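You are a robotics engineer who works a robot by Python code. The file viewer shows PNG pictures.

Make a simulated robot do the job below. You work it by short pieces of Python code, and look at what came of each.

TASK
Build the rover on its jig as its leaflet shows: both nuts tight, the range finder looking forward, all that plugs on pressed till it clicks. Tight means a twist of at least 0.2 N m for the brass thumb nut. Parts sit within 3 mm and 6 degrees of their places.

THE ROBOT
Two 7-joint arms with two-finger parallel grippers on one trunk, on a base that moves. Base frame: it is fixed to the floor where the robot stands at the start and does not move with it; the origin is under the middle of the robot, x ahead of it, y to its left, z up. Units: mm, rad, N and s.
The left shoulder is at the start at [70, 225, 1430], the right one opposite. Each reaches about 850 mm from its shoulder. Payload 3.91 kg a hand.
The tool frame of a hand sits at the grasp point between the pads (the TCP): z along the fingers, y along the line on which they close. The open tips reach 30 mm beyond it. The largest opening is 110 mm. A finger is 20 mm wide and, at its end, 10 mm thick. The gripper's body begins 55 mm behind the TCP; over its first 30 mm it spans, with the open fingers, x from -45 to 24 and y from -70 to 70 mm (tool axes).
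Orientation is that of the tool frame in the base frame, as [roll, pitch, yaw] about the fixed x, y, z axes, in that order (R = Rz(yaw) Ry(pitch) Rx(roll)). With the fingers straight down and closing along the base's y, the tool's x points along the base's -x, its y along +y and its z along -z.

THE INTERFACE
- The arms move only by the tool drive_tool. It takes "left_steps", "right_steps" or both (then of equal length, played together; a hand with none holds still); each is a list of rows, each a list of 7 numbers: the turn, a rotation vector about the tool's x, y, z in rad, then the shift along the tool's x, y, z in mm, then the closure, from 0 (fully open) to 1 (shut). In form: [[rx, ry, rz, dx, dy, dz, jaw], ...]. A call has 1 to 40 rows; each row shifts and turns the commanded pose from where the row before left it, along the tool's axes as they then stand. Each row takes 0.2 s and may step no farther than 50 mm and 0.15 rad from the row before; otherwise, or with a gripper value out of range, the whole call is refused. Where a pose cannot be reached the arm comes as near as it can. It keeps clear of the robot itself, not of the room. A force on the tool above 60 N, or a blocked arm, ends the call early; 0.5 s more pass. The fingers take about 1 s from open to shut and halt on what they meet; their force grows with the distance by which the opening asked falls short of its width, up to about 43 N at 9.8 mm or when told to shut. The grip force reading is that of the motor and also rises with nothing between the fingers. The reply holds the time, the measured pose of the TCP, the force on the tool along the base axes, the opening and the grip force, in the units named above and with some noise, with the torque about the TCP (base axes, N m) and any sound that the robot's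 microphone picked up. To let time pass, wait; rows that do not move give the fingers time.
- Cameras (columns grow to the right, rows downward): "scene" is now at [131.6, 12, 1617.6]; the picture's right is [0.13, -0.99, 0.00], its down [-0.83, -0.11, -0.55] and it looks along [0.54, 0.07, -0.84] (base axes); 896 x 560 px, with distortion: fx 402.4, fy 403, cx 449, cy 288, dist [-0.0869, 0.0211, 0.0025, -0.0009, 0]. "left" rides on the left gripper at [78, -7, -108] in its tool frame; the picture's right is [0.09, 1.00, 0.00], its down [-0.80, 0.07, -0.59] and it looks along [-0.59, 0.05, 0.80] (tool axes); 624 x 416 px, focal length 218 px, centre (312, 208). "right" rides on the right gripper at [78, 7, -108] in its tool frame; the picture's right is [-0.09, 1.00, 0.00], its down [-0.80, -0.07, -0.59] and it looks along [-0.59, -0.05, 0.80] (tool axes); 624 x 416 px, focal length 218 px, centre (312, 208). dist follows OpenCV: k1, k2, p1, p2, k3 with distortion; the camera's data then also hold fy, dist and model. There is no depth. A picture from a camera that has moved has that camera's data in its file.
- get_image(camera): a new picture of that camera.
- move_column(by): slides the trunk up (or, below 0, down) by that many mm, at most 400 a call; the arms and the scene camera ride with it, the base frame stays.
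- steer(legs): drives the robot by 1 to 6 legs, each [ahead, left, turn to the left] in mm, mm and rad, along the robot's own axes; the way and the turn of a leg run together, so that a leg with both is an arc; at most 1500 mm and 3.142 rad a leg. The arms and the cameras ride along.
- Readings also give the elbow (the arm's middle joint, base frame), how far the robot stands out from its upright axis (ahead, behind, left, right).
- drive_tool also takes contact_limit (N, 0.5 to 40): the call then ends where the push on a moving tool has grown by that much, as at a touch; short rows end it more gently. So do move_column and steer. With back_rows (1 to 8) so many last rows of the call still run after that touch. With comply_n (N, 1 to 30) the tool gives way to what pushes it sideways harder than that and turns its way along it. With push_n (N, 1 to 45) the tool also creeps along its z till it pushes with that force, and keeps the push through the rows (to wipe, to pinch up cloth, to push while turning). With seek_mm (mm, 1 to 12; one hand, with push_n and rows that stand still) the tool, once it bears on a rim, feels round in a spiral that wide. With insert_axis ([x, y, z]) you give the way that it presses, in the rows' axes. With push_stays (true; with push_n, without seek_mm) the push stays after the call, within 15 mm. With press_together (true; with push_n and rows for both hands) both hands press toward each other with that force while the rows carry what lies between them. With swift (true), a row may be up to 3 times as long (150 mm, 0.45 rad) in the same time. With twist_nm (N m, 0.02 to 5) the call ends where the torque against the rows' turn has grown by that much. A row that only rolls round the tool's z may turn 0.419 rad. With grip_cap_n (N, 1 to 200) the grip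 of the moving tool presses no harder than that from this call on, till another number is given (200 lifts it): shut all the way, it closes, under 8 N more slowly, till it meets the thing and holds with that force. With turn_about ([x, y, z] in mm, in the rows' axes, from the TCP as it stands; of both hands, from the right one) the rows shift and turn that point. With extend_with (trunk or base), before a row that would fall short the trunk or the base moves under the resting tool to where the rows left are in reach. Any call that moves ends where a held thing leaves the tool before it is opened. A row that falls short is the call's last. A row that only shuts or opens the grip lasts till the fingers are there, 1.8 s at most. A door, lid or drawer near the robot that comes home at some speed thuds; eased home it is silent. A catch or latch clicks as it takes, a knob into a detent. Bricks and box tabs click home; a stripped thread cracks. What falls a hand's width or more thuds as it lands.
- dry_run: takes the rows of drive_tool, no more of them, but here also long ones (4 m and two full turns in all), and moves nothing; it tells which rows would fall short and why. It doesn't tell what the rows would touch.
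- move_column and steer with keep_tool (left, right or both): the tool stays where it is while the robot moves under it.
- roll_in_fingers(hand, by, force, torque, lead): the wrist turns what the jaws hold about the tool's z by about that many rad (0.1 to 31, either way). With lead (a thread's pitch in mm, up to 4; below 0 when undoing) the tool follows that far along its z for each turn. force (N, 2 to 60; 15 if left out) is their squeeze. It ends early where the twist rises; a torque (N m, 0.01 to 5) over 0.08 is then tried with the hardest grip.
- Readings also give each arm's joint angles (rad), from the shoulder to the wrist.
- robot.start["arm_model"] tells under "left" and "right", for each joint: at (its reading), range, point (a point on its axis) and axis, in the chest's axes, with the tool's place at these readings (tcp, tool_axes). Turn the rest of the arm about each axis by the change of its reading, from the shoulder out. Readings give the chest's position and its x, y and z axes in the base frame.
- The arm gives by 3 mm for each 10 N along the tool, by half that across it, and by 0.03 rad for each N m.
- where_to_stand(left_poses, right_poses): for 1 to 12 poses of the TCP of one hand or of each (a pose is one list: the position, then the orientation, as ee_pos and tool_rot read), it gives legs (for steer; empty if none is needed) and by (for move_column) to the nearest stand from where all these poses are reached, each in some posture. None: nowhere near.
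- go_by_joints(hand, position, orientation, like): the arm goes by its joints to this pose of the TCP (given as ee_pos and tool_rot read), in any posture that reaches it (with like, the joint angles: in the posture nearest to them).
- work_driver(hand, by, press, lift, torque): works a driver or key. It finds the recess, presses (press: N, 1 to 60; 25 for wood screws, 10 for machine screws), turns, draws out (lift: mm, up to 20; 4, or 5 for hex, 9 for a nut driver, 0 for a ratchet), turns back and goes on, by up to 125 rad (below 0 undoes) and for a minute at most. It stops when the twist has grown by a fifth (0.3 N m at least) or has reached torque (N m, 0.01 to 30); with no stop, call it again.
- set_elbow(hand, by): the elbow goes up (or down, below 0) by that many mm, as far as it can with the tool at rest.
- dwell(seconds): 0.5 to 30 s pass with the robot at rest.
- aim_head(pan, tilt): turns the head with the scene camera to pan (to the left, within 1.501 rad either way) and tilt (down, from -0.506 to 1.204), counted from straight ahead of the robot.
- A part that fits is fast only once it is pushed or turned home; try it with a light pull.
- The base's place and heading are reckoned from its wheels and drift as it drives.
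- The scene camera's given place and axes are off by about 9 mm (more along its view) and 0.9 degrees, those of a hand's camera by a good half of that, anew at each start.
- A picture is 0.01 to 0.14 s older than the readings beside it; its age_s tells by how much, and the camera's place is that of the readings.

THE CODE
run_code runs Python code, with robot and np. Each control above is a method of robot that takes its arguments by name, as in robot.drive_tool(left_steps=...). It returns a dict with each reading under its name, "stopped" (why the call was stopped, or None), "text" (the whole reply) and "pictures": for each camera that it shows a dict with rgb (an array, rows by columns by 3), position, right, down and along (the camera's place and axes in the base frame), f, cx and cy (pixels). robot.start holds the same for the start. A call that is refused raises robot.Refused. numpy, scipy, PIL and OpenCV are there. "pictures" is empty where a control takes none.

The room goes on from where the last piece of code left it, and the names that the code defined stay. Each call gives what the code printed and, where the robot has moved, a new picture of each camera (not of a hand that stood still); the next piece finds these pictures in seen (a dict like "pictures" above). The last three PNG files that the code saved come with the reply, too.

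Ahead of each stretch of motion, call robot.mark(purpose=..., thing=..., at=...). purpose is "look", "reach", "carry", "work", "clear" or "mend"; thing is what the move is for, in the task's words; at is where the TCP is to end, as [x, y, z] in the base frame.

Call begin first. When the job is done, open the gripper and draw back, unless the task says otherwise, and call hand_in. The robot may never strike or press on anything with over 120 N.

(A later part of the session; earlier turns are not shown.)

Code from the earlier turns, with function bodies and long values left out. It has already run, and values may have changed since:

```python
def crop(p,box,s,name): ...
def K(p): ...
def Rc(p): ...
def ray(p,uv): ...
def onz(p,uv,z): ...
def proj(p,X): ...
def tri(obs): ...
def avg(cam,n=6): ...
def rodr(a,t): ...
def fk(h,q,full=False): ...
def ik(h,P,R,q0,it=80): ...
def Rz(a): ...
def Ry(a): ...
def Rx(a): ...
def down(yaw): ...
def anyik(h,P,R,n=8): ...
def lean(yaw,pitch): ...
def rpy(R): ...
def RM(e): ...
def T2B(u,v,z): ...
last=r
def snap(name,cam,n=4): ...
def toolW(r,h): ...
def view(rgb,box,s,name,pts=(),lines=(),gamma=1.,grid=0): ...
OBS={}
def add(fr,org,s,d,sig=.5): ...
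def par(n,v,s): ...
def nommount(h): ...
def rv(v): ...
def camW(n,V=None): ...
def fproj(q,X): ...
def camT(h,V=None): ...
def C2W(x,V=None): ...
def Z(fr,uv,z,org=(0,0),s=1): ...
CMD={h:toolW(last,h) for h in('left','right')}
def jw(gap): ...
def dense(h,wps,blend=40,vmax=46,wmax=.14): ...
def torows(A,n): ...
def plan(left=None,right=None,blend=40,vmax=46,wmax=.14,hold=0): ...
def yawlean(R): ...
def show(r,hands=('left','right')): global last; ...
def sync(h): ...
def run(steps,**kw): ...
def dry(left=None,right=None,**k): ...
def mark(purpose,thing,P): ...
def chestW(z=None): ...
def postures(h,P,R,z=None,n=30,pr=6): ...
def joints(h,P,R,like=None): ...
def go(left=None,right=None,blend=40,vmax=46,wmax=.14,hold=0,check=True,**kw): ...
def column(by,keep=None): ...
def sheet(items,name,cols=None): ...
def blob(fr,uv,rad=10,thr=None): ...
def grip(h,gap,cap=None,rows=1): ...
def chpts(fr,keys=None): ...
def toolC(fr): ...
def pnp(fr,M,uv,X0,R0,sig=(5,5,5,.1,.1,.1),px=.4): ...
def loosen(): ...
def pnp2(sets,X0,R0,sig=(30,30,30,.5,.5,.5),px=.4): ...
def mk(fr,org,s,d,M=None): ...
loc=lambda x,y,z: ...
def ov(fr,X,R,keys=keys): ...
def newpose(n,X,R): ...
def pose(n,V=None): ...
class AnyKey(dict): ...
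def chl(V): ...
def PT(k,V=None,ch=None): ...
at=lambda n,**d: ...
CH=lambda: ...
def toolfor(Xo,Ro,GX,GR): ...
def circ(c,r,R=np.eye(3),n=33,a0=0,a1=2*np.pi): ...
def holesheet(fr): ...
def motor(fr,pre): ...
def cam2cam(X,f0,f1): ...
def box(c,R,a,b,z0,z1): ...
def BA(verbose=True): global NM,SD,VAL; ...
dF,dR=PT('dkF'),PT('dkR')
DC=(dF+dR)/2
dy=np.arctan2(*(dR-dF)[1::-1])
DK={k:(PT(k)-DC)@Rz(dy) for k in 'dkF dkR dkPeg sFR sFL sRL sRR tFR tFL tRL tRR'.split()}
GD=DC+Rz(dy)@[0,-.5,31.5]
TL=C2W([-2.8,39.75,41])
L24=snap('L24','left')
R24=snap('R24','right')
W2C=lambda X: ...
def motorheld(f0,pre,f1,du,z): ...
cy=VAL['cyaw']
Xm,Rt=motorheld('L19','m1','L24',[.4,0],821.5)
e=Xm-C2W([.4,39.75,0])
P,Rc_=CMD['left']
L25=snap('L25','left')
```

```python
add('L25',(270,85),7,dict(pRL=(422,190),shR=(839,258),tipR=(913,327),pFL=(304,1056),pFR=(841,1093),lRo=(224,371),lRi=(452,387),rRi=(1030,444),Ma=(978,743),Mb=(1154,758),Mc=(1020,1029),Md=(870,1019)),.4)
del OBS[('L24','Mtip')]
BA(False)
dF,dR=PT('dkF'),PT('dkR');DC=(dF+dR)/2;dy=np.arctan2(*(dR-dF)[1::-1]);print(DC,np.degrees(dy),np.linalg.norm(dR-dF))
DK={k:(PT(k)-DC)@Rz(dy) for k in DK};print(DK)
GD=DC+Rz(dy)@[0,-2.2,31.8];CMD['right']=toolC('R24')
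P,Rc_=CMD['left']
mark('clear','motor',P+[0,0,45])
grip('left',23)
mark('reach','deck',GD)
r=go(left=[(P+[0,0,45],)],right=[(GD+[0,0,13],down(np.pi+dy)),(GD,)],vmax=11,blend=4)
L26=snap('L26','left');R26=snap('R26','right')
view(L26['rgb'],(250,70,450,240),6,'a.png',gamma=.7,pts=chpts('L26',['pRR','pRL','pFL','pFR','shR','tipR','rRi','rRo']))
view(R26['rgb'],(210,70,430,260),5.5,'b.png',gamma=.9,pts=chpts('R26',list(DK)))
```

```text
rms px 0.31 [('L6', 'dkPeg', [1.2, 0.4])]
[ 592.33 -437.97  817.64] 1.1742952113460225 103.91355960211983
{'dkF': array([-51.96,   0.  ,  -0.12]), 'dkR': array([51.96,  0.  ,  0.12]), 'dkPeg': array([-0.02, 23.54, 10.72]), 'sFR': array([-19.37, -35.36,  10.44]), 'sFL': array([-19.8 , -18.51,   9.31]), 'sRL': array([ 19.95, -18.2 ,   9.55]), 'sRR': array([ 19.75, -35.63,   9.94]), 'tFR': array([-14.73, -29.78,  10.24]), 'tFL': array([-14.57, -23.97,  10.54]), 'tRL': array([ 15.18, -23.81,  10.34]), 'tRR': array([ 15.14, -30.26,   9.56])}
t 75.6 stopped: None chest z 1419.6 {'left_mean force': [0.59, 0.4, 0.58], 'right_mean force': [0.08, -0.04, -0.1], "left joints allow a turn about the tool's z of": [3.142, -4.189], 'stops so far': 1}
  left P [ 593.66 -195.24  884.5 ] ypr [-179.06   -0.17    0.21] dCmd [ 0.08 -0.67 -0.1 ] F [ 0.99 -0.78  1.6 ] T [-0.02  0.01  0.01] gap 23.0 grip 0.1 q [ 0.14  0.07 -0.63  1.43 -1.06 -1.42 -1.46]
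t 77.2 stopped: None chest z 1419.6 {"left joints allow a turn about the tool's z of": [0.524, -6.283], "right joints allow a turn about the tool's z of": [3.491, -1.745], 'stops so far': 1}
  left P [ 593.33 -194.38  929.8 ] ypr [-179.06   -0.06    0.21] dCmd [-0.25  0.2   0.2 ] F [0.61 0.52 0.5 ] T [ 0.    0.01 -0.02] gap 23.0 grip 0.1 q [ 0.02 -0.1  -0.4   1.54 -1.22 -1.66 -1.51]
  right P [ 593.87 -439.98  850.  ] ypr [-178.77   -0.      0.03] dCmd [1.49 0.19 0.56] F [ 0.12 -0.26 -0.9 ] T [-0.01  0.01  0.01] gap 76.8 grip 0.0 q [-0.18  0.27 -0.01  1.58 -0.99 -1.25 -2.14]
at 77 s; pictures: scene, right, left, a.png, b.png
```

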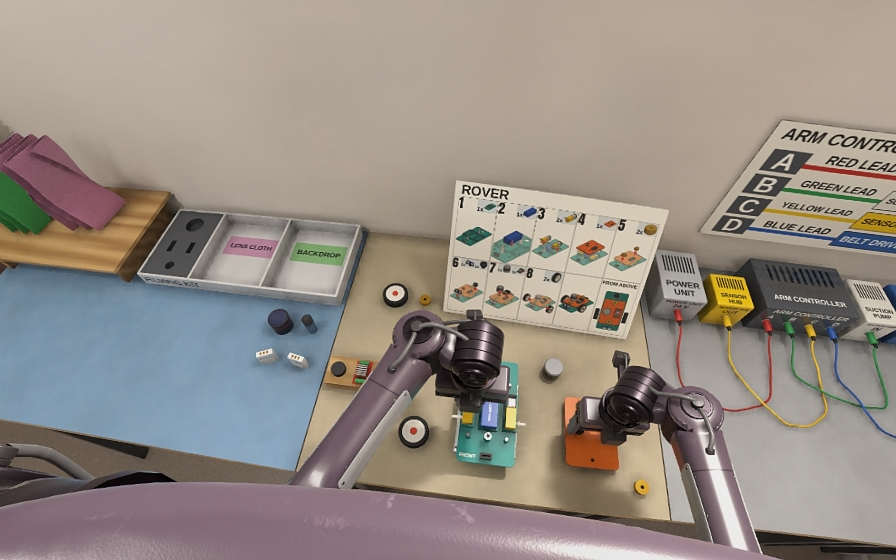

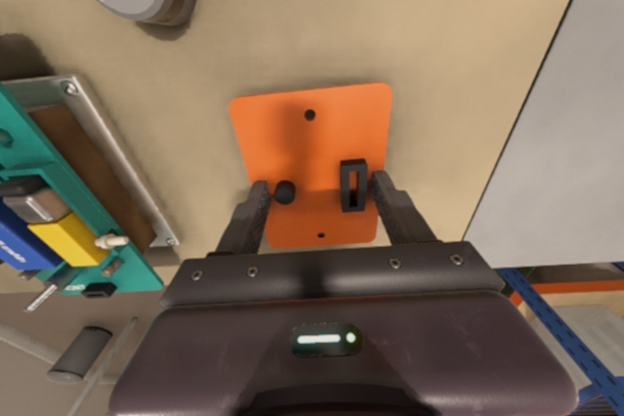

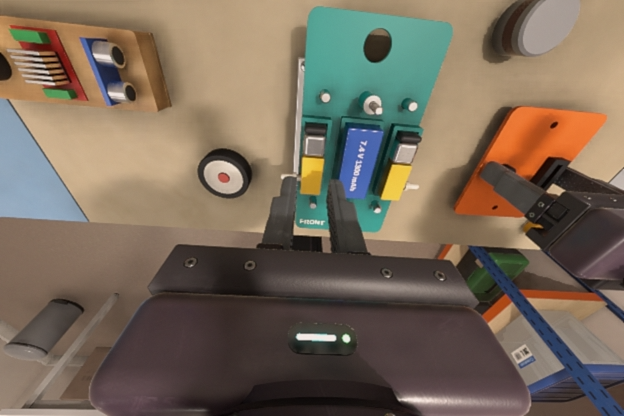

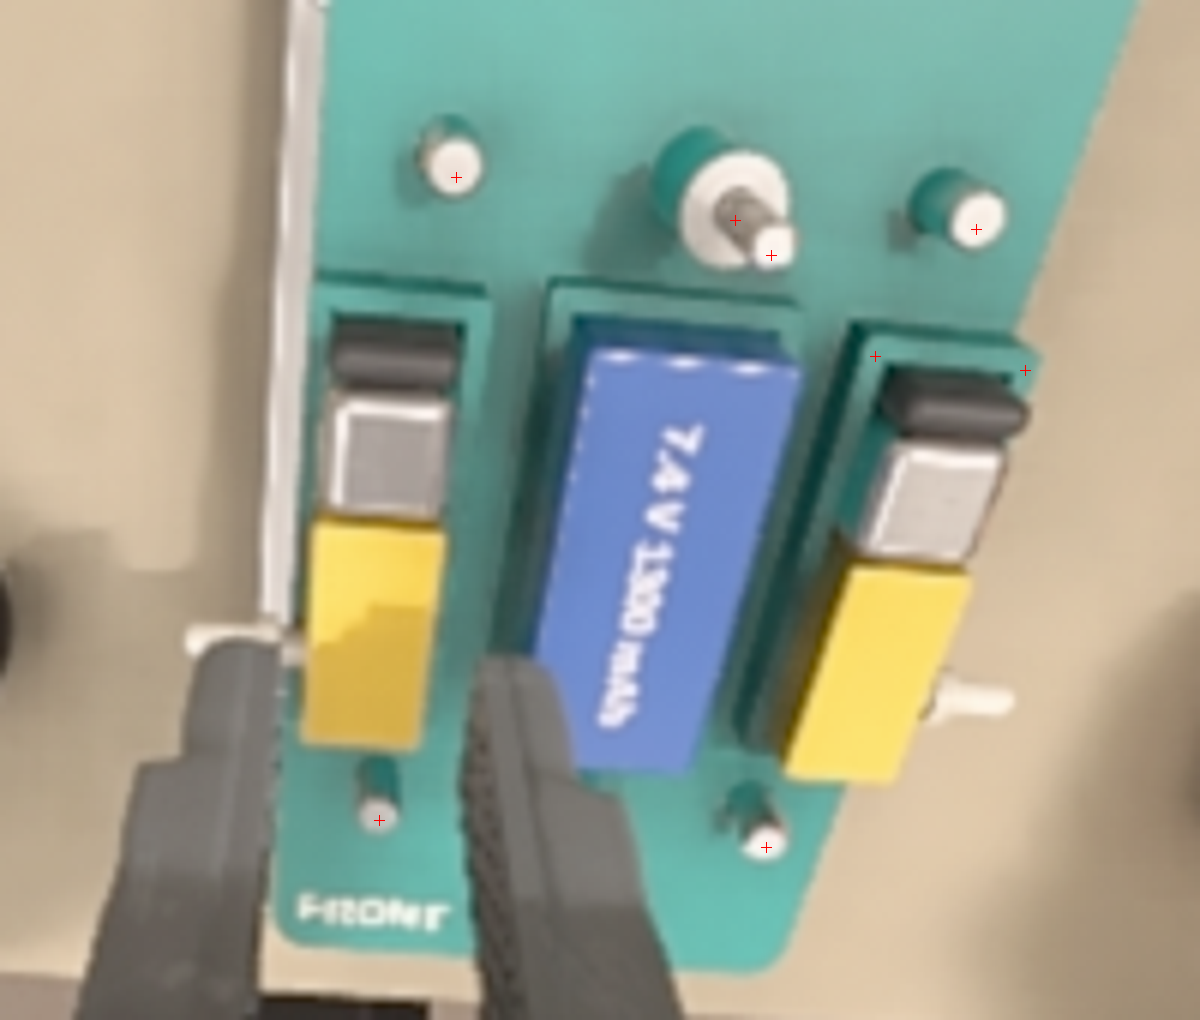

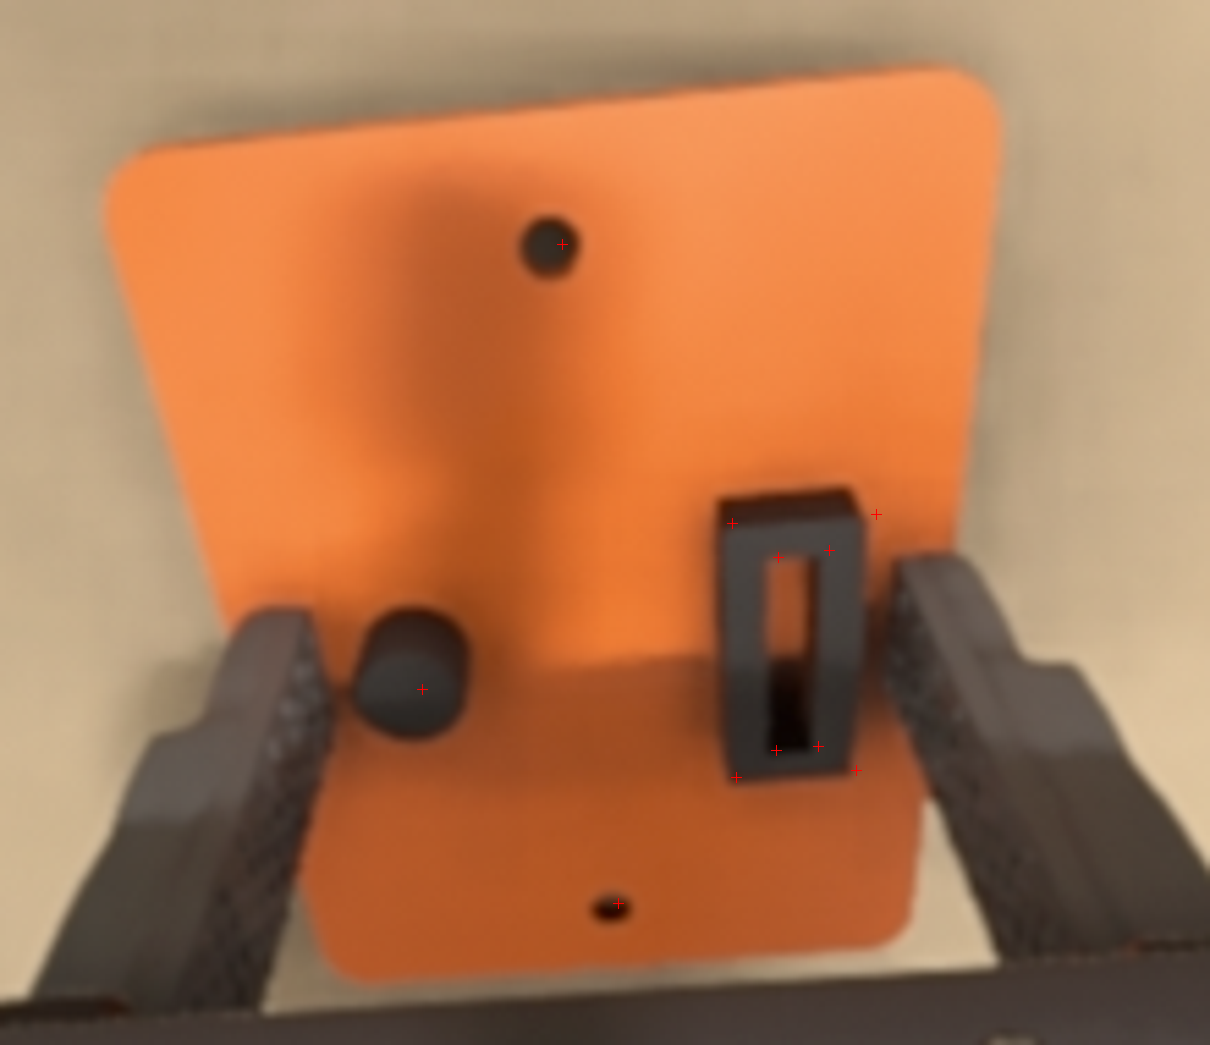

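```python
add('R26',(210,70),5.5,dict(dkR=(549,247),dkF=(611,908),dkPeg=(409,694),sRL=(719,529),sRR=(866,517),sFR=(851,775),sFL=(727,783),tRL=(765,559),tRR=(822,554),tFL=(767,753),tFR=(811,751)),.4)
add('L26',(250,70),6,dict(pRL=(454,167),pRR=(978,219),shR=(735,210),tipR=(773,245),pFL=(378,815),pFR=(765,843),lRo=(321,301),lRi=(477,312),rRi=(875,349),rRo=(1027,362),Ma=(851,562),Mb=(972,570),Mc=(894,783),Md=(783,778),Na=(313,519),Nb=(446,528),Nc=(418,751),Nd=(300,745)),.4)
grip('right',0,36)
assert 58<last['right_finger_gap']<70
BA(False);cy=VAL['cyaw']
CMD['left']=toolC('L26');CMD['right']=toolC('R26')
P=CMD['right'][0];TD=C2W([0,0,27])+(P-(PT('dkF')+PT('dkR'))/2)
N1=PT('nut1');print(N1,TD)
mark('carry','deck',TD)
r=go(left=[([690,-70,935],down(-2.1),50),([N1[0],N1[1],927],down(np.radians(-55)),50)],right=[(P+[0,0,50],),(P+[2,30,92],),(TD+[0,0,44],down(np.pi+cy)),(TD+[0,0,23],)],blend=20)
R27=snap('R27','right',6);L27=snap('L27','left')
view(R27['rgb'],(200,10,440,260),4.8,'b.png',gamma=.9,pts=chpts('R27',['hole','tipR','tipF','sock']))
```

```text
t 78.5 stopped: None chest z 1419.6 {'left_mean force': [-0.05, -0.33, -0.11], 'right_mean force': [-0.02, 0.0, 0.1], "right joints allow a turn about the tool's z of": [3.491, -1.745], 'stops so far': 1}
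  right P [ 593.63 -440.95  851.8 ] ypr [-178.6     0.29   -0.21] dCmd [ 1.25 -0.79  2.36] F [-0.58  0.74 -0.1 ] T [ 0.01 -0.01 -0.02] gap 67.2 grip 34.0 q [-0.18  0.27  0.    1.58 -1.   -1.25 -2.14]
rms px 0.31 [('R0', 'sock', [0.3, 1.2]), ('L6', 'dkPeg', [1.3, 0.4])]
[848.53 -67.52 813.32] [ 599.79 -236.78  900.54]
t 83.4 stopped: None chest z 1420.2 {"left joints allow a turn about the tool's z of": [3.316, -1.92], "right joints allow a turn about the tool's z of": [6.283, -1.571], 'stops so far': 1}
  left P [849.57 -68.96 925.7 ] ypr [-55.24  -0.4   -0.15] dCmd [ 1.02 -1.45 -1.28] F [-0.92 -0.2   0.4 ] T [0.   0.01 0.01] gap 49.9 grip 0.0 q [ 0.65 -0.09 -0.17  0.76 -0.19 -1.41 -0.6 ]
  right P [ 602.63 -235.56  925.3 ] ypr [-179.29   -0.23   -0.15] dCmd [2.84 1.21 1.75] F [-0.02  0.54 -0.9 ] T [ 0.01 -0.01  0.05] gap 67.2 grip 34.5 q [-0.07 -0.02 -0.34  1.68 -0.9  -1.63 -1.91]
at 83 s; pictures: scene, right, left, b.png
```

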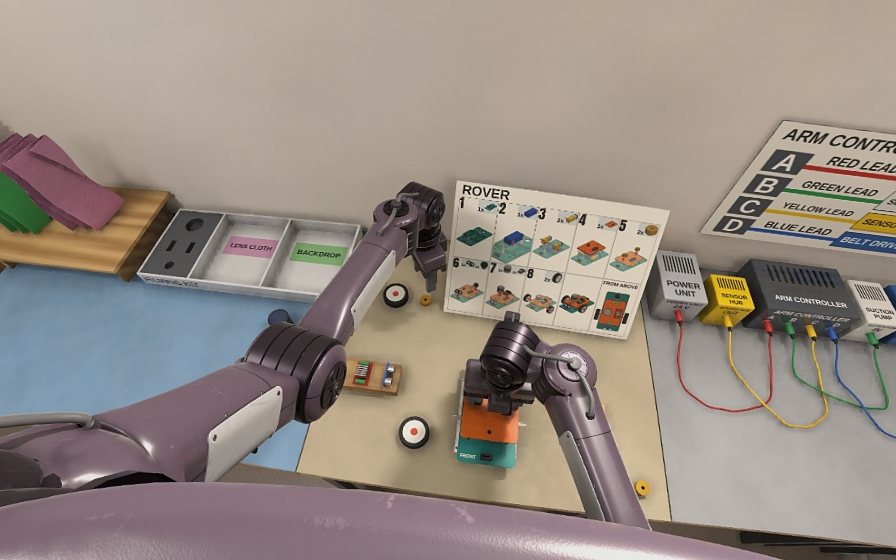

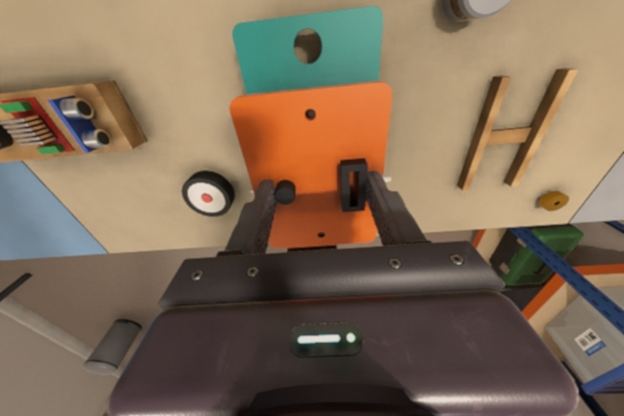

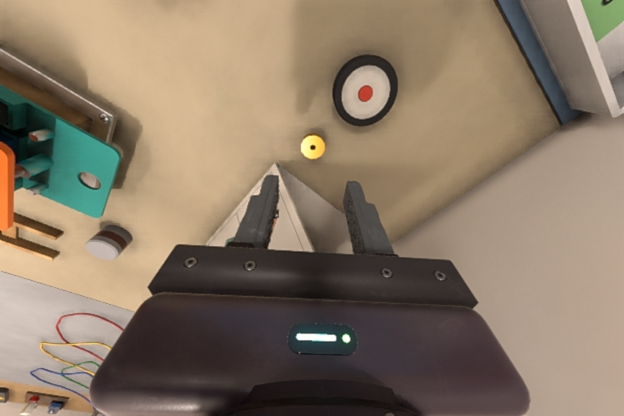

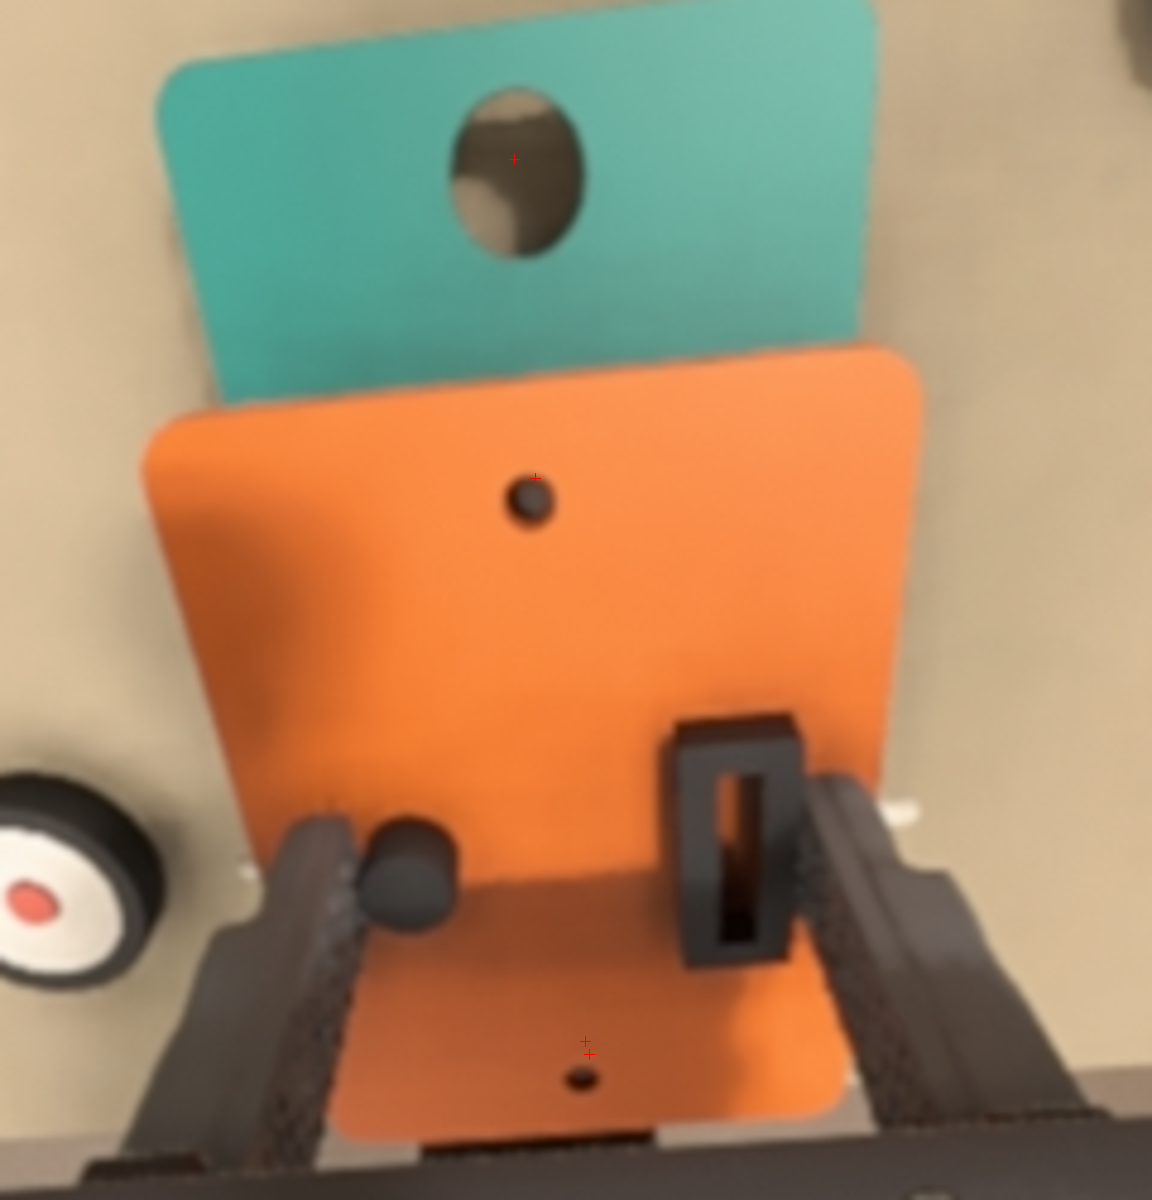

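```python
add('R27',(200,10),4.8,dict(hole=(518,176),wheel1=(33,904)),.4);add('R27',(200,10),4.8,dict(tipR=(536,495)),.7)
add('R27',(0,0),1,dict(nut2=blob('R27',(557,203),4)))
add('L27',(0,0),1,dict(nut1=blob('L27',(313,147),6),wheel2=blob('L27',(365,93),14),hole=blob('L27',(89,181),16)+[.3,.2]))
BA(False)
heldD=dict(dkR=(530,502),dkF=(582,1078),dkPeg=(406,893),sRL=(677,746),sRR=(804,737),sFR=(789,961),sFL=(684,968),tRL=(716,775),tRR=(766,771),tFL=(719,944),tFR=(757,941))
Pt,Rt=toolC('R27')
X,R=pnp2([mk('R27',(200,10),4.8,heldD,DK)],Pt+31*Rt[:,2],np.eye(3))
for k,t in(('dkR','tipR'),('dkF','tipF')): print(k,X+R@DK[k]-PT(t), cam2cam(PT(k),'R26','R27')-PT(t), OBS[('R26',k)][0]-(np.array(heldD[k])/4.8+[200,10]))
print(Pt,yawlean(Rt),np.degrees(VAL['cyaw']))
q=camW('R27');edge=lambda a,b:fproj(q,C2W([a,b]))
sheet([('R27',(296,100,324,128),20,dict(gamma=.6,lines=[fproj(q,circ(PT('tipR'),2.5))])),('R27',(220,0,400,110),4,dict(lines=[edge([60,50,0],[104,50,0]),edge([60,-50,0],[104,-50,0]),edge([104,50,0],[104,-50,0])]))],'a.png')
```

```text
rms px 0.31 [('R0', 'sock', [0.3, 1.2]), ('L6', 'dkPeg', [1.4, 0.4])]
pnp [ 601.91 -233.12  894.67] [ 0.65 -0.45  0.25] res [-0.5 -0.  -0.   0.1  0.4 -0.2  0.3  0.   0.1  0.2  0.   0.2 -0.1 -0.   0.7  0.1 -0.4 -0.3 -0.1  0.  -0.4 -0. ] sd [0.32 0.12 0.52 0.01 0.01 0.  ] []
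dkR [ 1.69  1.28 11.63] [ 1.64  1.31 12.17] [-0.6   0.33]
dkF [ 2.18  1.32 10.56] [ 2.28  1.59 11.16] [-0.16  0.51]
[ 601.49 -235.47  926.32] [-179.28   -0.27   -0.2 ] 0.6654291471839922
at 83 s; pictures: a.png
```

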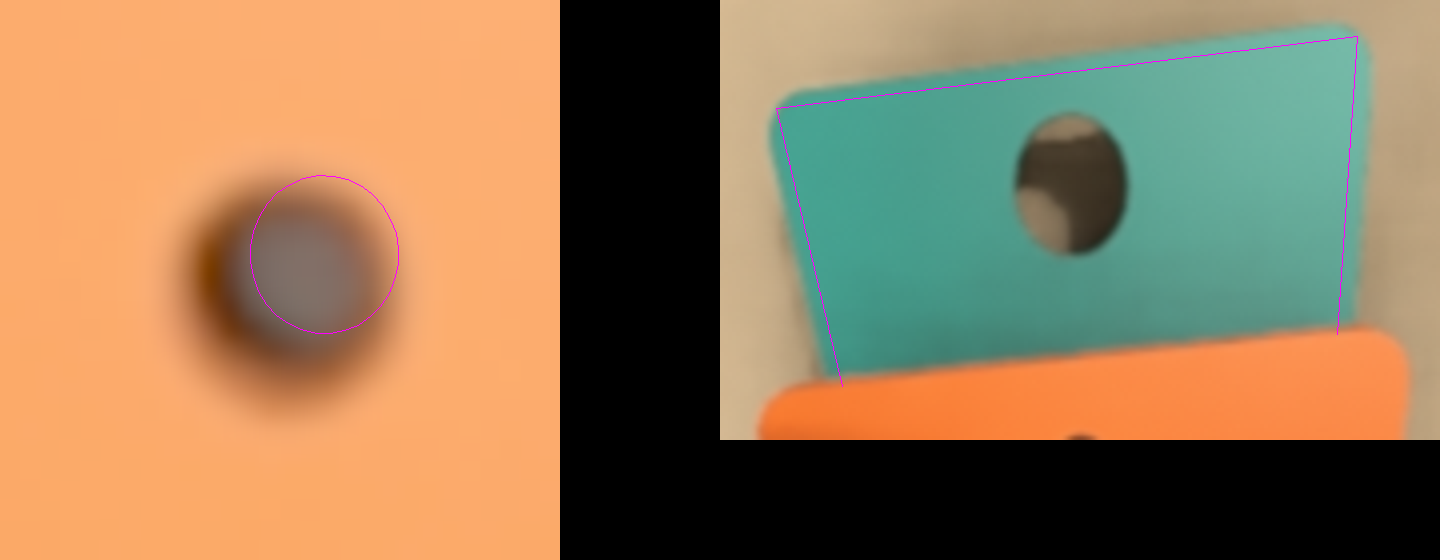

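```python
e=np.array([2.05,1.0,11.3+14]);P,Rc_=CMD['right']
r=go(right=[(P-[e[0],e[1],2],),(P-e-[0,0,3],)],vmax=2.5,blend=0,contact_limit=6)
R28=snap('R28','right');L28=snap('L28','left')
view(R28['rgb'],(200,10,440,260),4.8,'b.png',gamma=.9,pts=chpts('R28',['hole','tipR','tipF','sock']))
view(L28['rgb'],(0,90,130,240),7,'a.png',gamma=.7)
print(toolC('R28')[0]-toolC('R27')[0],-e)
```

```text
t 86.7 stopped: stopped in row 14 (right hand): the force on the tool changed by as much as was asked; the commanded pose now lies on the row's line, as far along as the tool got chest z 1420.2 {"right joints allow a turn about the tool's z of": [4.887, -1.745], 'stops so far': 1, 'stopped in row 14 (right hand)': "the force on the tool changed by as much as was asked; the commanded pose now lies on the row's line, as far along as the tool got"}
  right P [ 601.19 -236.32  902.8 ] ypr [-179.69   -0.11   -0.03] dCmd [3.45 1.46 7.56] F [ 0.77  0.36 -1.4 ] T [ 0.06 -0.01  0.02] gap 67.2 grip 34.7 q [-0.04  0.04 -0.41  1.61 -0.87 -1.54 -1.86]
[ -1.05  -0.13 -24.27] [ -2.05  -1.   -25.3 ]
at 87 s; pictures: scene, right, b.png, a.png
```

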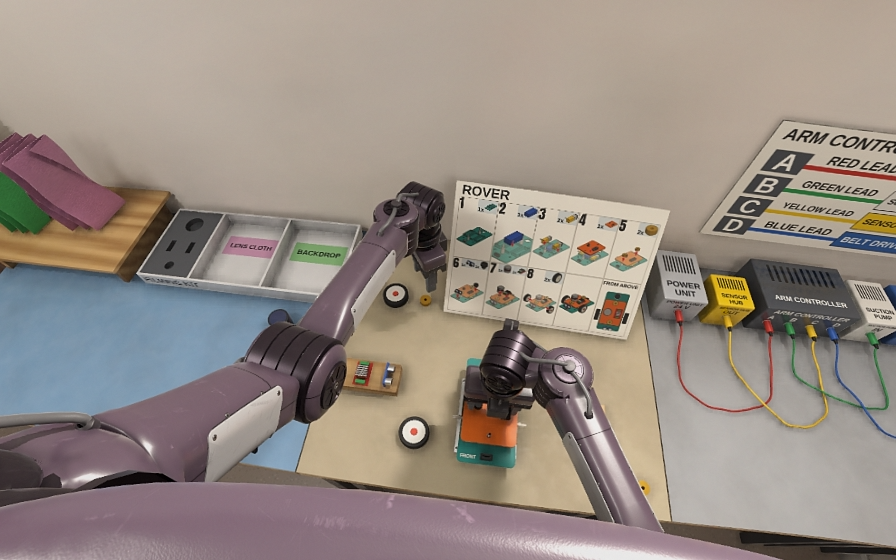

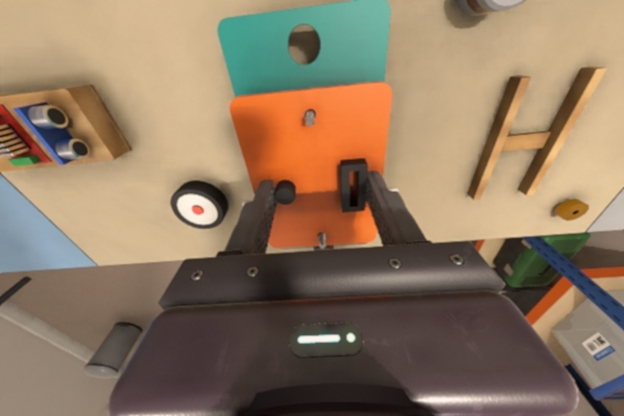

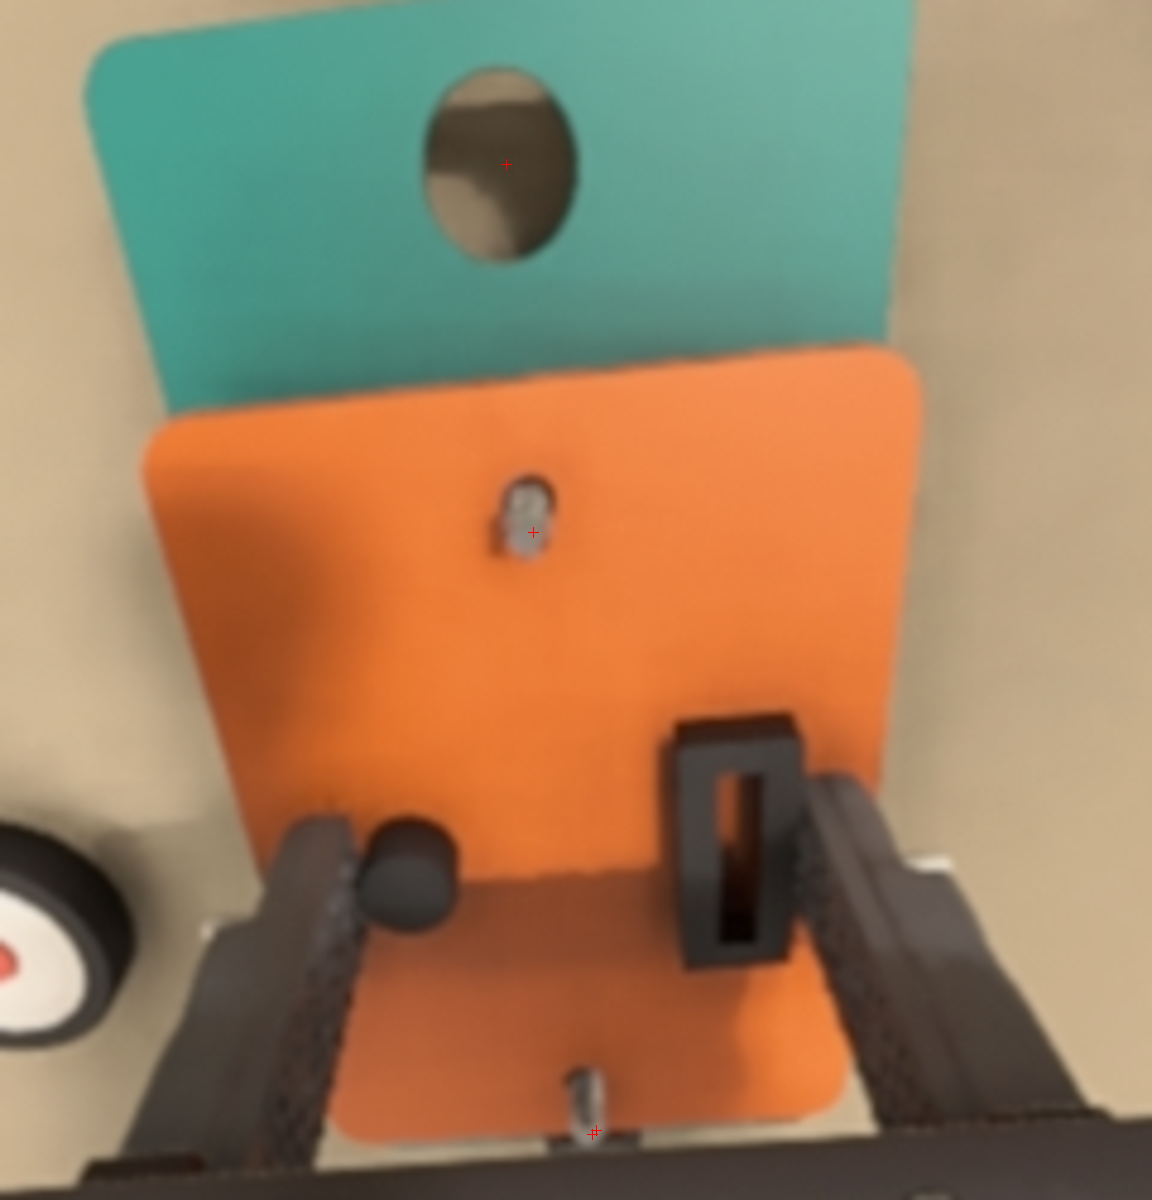

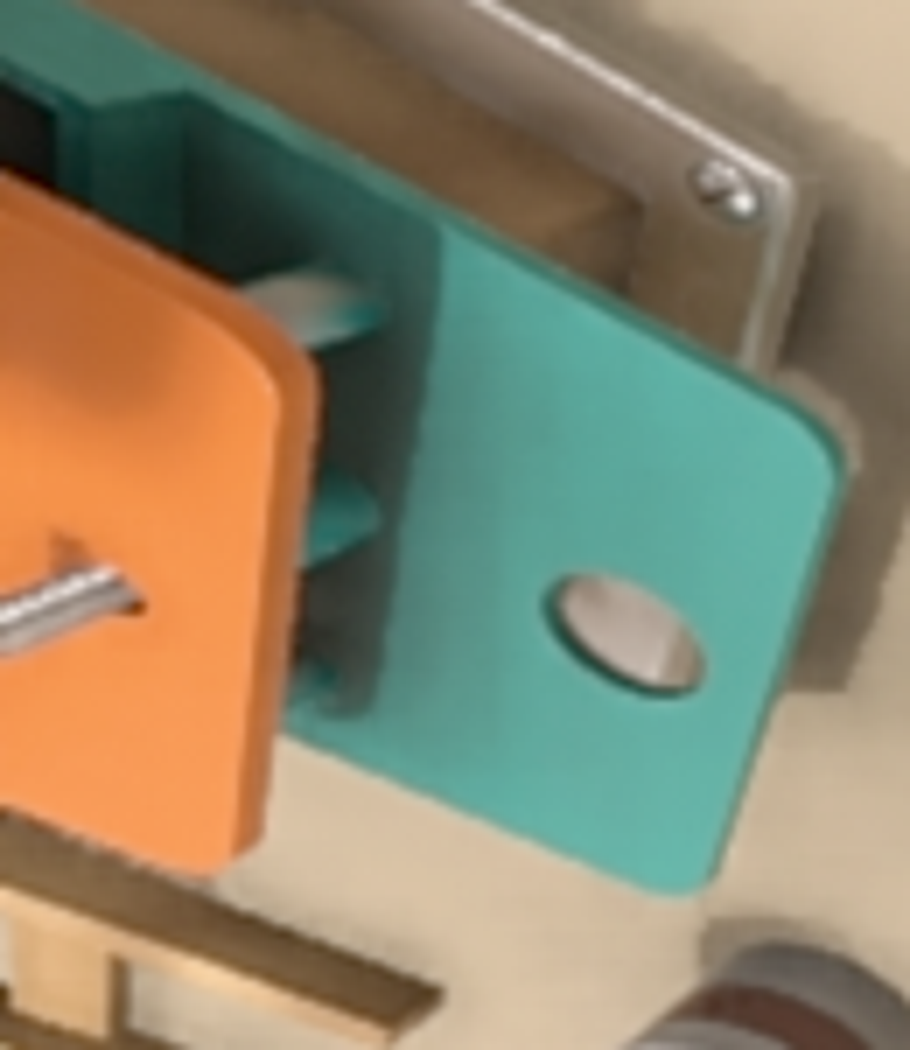

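```python
P,Rc_=CMD['right']
mark('clear','deck',P+[0,0,30])
grip('right',76)
r=go(right=[(P+[0,0,32],)],vmax=16)
R29=snap('R29','right')
view(R29['rgb'],(200,10,440,260),4.8,'b.png',gamma=.9,pts=np.r_[chpts('R29',['hole','tipR','tipF','sock']),fproj(camW('R29'),C2W(np.array(list(DK.values()))+[0,0,27]))])
```

```text
t 87.4 stopped: None chest z 1420.2 {'left_mean force': [0.17, -0.16, 0.04], 'right_mean force': [-0.15, 0.09, 0.36], "right joints allow a turn about the tool's z of": [4.887, -1.745], 'stops so far': 1}
  right P [ 600.17 -237.97  901.5 ] ypr [-179.69   -0.     -0.03] dCmd [-1.02 -1.65 -1.3 ] F [0.41 1.13 0.4 ] T [-0.01  0.   -0.02] gap 75.6 grip 0.1 q [-0.04  0.04 -0.41  1.61 -0.87 -1.54 -1.86]
t 88.2 stopped: None chest z 1419.9 {"right joints allow a turn about the tool's z of": [6.283, -1.047], 'stops so far': 1}
  right P [ 600.69 -237.41  935.6 ] ypr [-179.69   -0.11   -0.03] dCmd [-0.5 -1.1  0.8] F [-0.3  -0.85  0.3 ] T [ 0.04  0.01 -0.02] gap 75.6 grip 0.1 q [-0.09 -0.05 -0.31  1.71 -0.92 -1.67 -1.92]
at 88 s; pictures: scene, right, b.png
```

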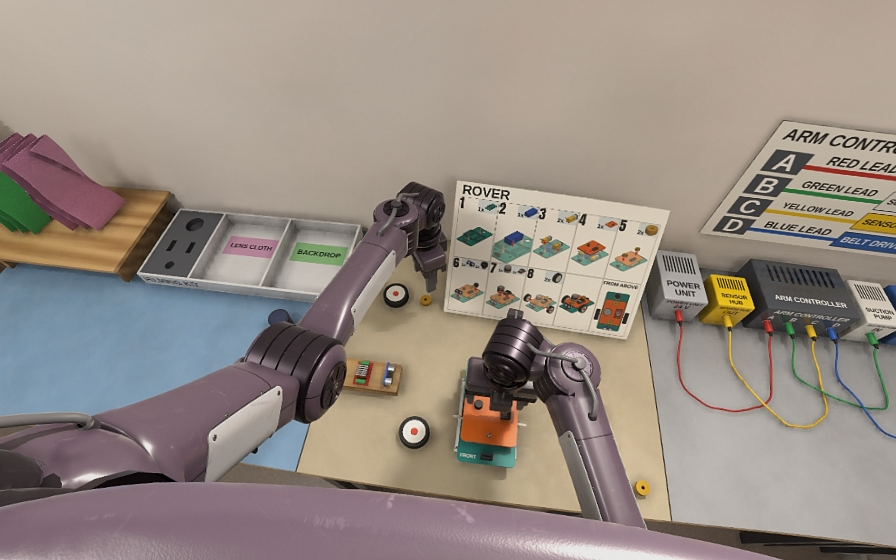

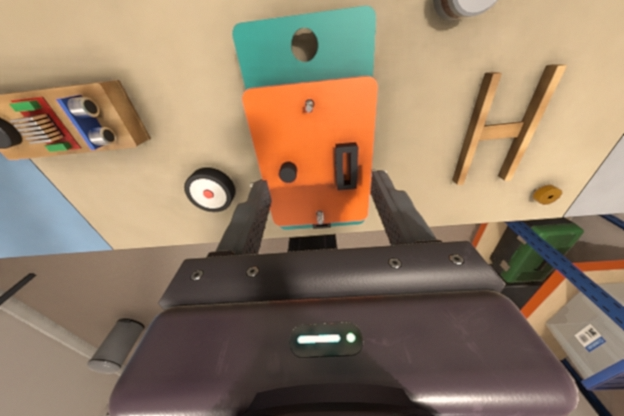

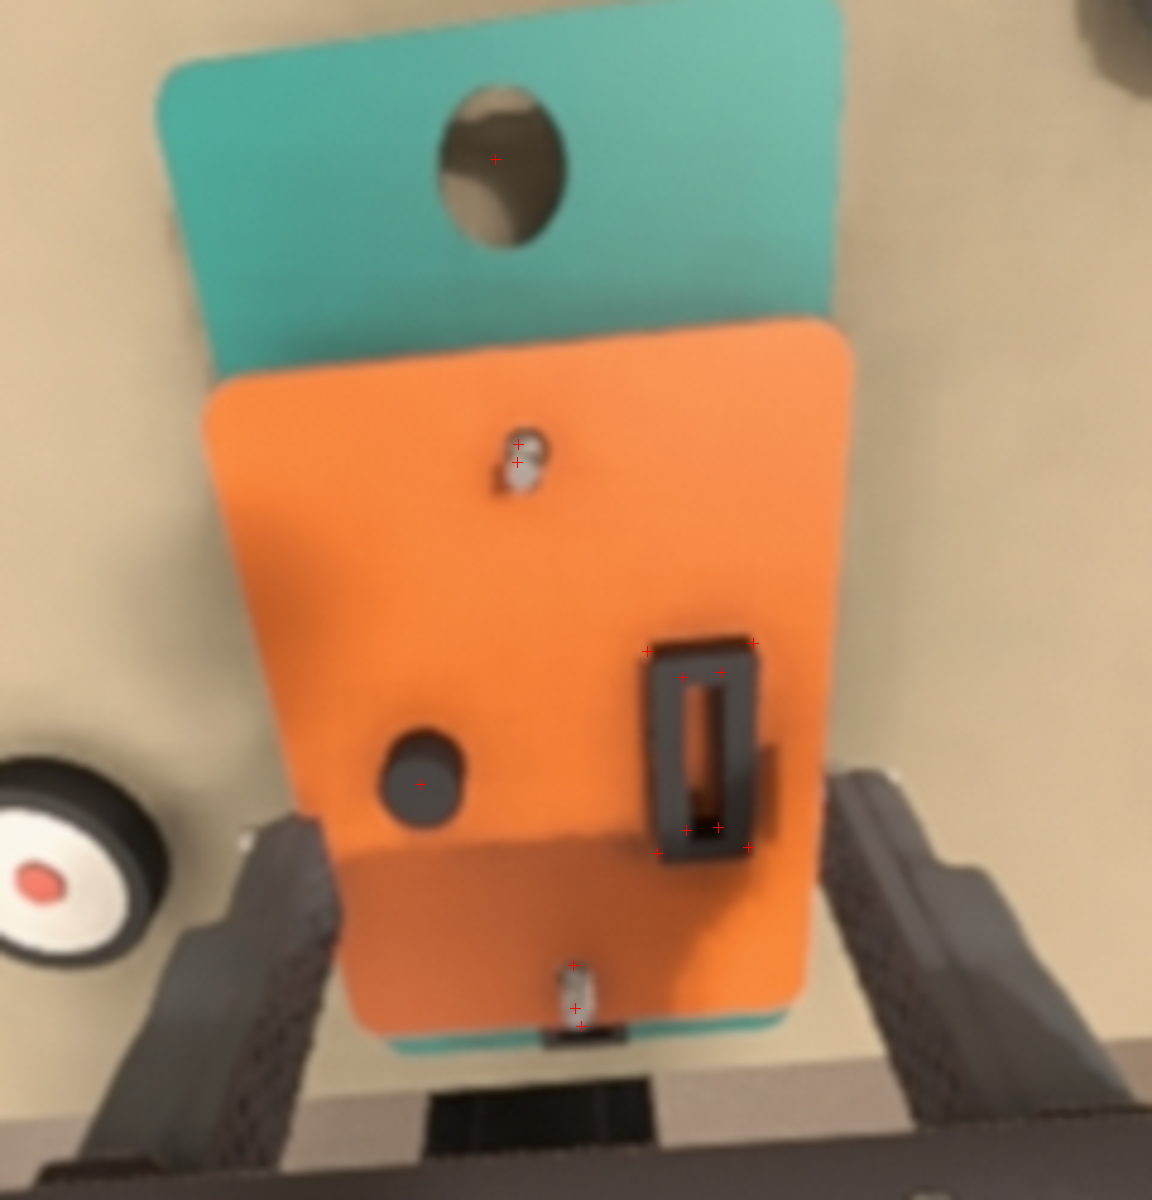

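```python
add('R29',(200,10),4.8,dict(hole=(503,170),wheel1=(41,884),tipR=(521,474),tipF=(578,1018),Peg=(420,793),SRL=(651,661),SRR=(759,652),SFR=(754,857),SFL=(661,864),TRL=(684,686),TRR=(727,682),TFL=(690,841),TFR=(724,839)),.45)
add('R28',(200,10),4.8,dict(hole=(501,169),tipR=(526,535),tipF=(588,1137)),.45)
N2=PT('nut2');CMD['right']=toolC('R29')
mark('reach','brass thumb nuts',[N2[0],N2[1],832.5])
r=go(right=[([N2[0],N2[1],928],down(np.radians(160)),50)])
column(-70)
L30=snap('L30','left');R30=snap('R30','right');S30=snap('S30','scene')
sheet([('L30',(275,130,355,210),8,dict(gamma=.8,pts=chpts('L30',['nut1']))),('R30',(275,130,355,210),8,dict(gamma=.8,pts=chpts('R30',['nut2'])))],'a.png')
```

```text
Traceback (most recent call last):
  File "code57", line 6, in <module>
    r=go(right=[([N2[0],N2[1],928],down(np.radians(160)),50)])
  File "code17", line 6, in go
    if 'every row is in reach' not in t: raise RuntimeError(t)
                                         ^^^^^^^^^^^^^^^^^^^^^
RuntimeError: right hand would fall short: row 7, 8 (row 7: the arm would meet the robot's body; short by 44.0 mm and 0.052 rad; another posture of the arm reaches the last pose; with extend_with the robot looks for a place from which the rows are in reach)
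at 88 s; pictures: scene
```

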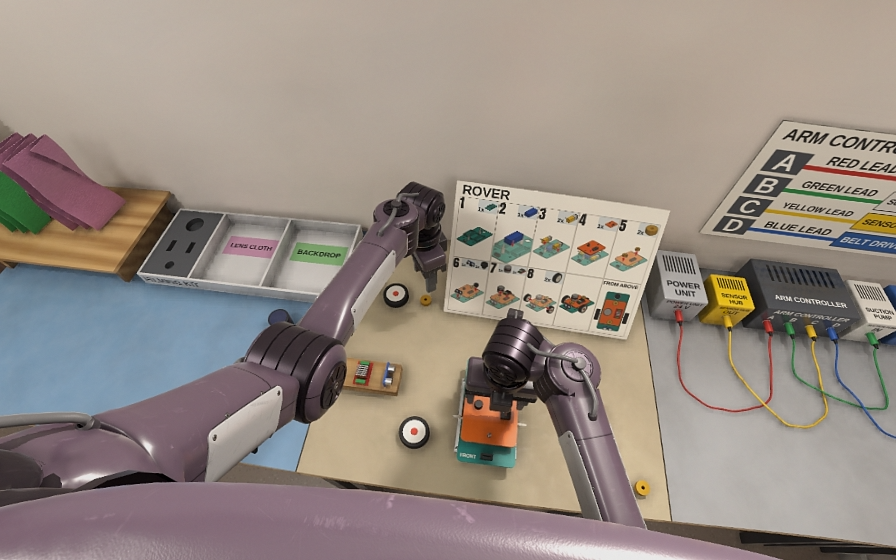

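```python
mark('reach','brass thumb nut',[N2[0],N2[1],832.5])
r=go(right=[([560,-370,925],down(np.radians(165)),55),([N2[0],N2[1]+15,880],down(np.radians(150)),46),([N2[0],N2[1],856],)],blend=24)
R30=snap('R30','right');S30=snap('S30','scene')
sheet([('R30',(275,130,355,210),8,dict(gamma=.8,pts=chpts('R30',['nut2']))),('S30',(440,350,540,480),6)],'a.png')
```

```text
t 91.1 stopped: None chest z 1420.3 {"right joints allow a turn about the tool's z of": [1.222, -2.094], 'stops so far': 1}
  right P [ 506.35 -528.68  855.5 ] ypr [149.94   0.23  -0.03] dCmd [ 2.03  2.53 -0.49] F [0.38 0.18 0.7 ] T [-0.   -0.03 -0.02] gap 44.8 grip 0.0 q [-0.47  0.08  0.43  1.77 -0.92 -1.24 -2.08]
at 91 s; pictures: scene, right, a.png
```

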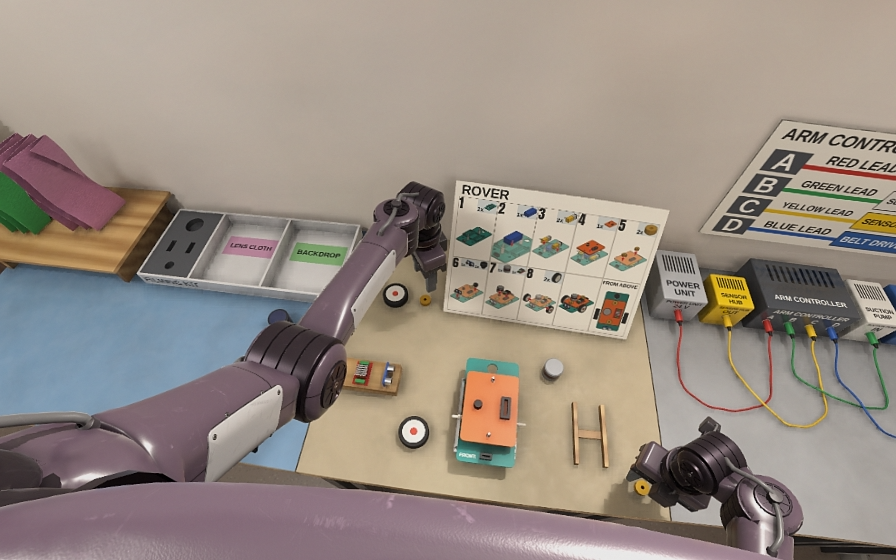

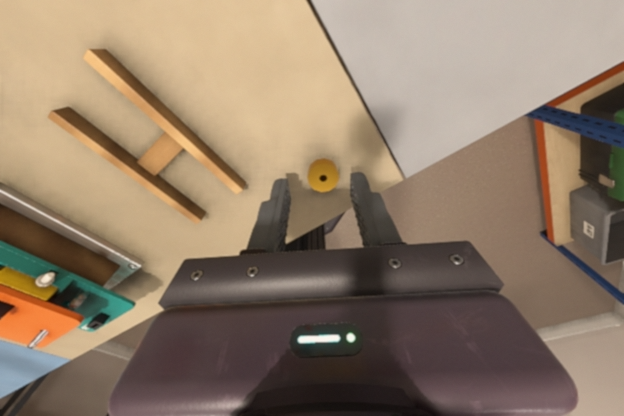

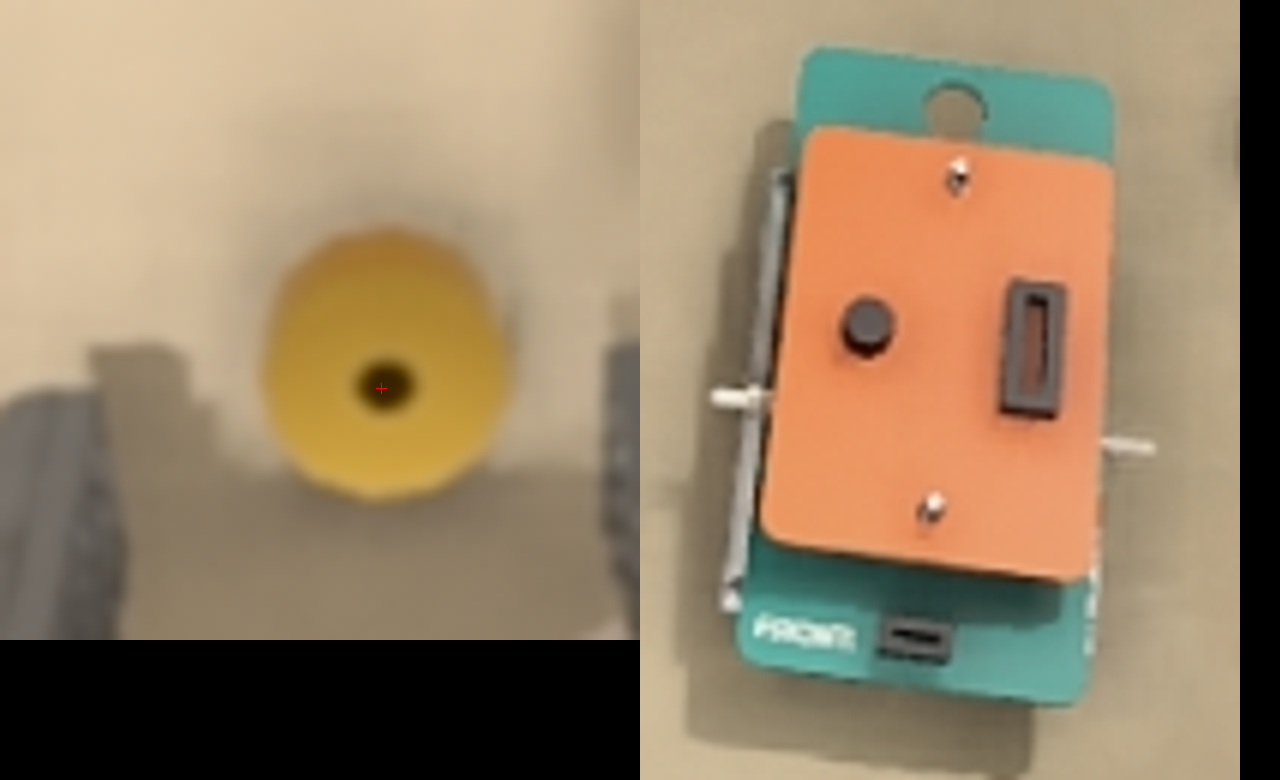

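```python
add('R30',(275,130),8,dict(nut2=(386,386)),.3)
add('S30',(440-640/6,350),6,dict(Peg=(869,320),sock=(916,637),Ntip=(711,397),Mtip=(1155,448)))
add('S30',(0,0),1,dict(nut2=blob('S30',(643,487),3),wheel1=blob('S30',(413,431),7)))
add('R30',(0,0),1,dict(sock=[98,322.5]),2)
BA(False)
N2=PT('nut2');print(N2,PT('nut1'));CMD['right']=toolC('R30')
G=np.array([N2[0],N2[1],N2[2]+19.3])
r=go(right=[(G+[0,0,12],down(np.radians(150)),40),(G,)],vmax=9,blend=4)
R31=snap('R31','right')
def intool(h,uv,z):
    return onz(camT(h),uv,z)
q=camT('right');c=fproj(q,[0,0,19.3])[0];uv=blob('R31',c,8);print(c,uv,intool('right',uv,19.3),toolC('R31')[0]-N2)
view(R31['rgb'],(275,150,355,230),10,'a.png',gamma=.8,lines=[fproj(q,circ([0,0,19.3],13)),fproj(q,circ([0,0,19.3],3))])
```

```text
rms px 0.32 [('R0', 'sock', [0.4, 1.2]), ('L6', 'dkPeg', [1.4, 0.5]), ('R30', 'sock', [-1.3, 1.9]), ('S30', 'Peg', [-0.9, 2.5])]
[ 504.17 -531.33  813.48] [848.71 -67.52 813.11]
t 92.1 stopped: None chest z 1420.3 {"right joints allow a turn about the tool's z of": [1.396, -1.92], 'stops so far': 1}
  right P [ 505.37 -534.06  832.  ] ypr [150.    -0.34  -0.03] dCmd [ 1.2  -2.73 -0.78] F [0.14 0.69 0.3 ] T [-0.03 -0.01 -0.04] gap 40.1 grip 0.0 q [-0.48  0.16  0.34  1.7  -0.79 -1.15 -2.1 ]
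[320.04 194.55] [318.78 196.58] [-1.67 -1.04 19.3 ] [ 0.59 -2.4  18.62]
at 92 s; pictures: scene, right, a.png
```

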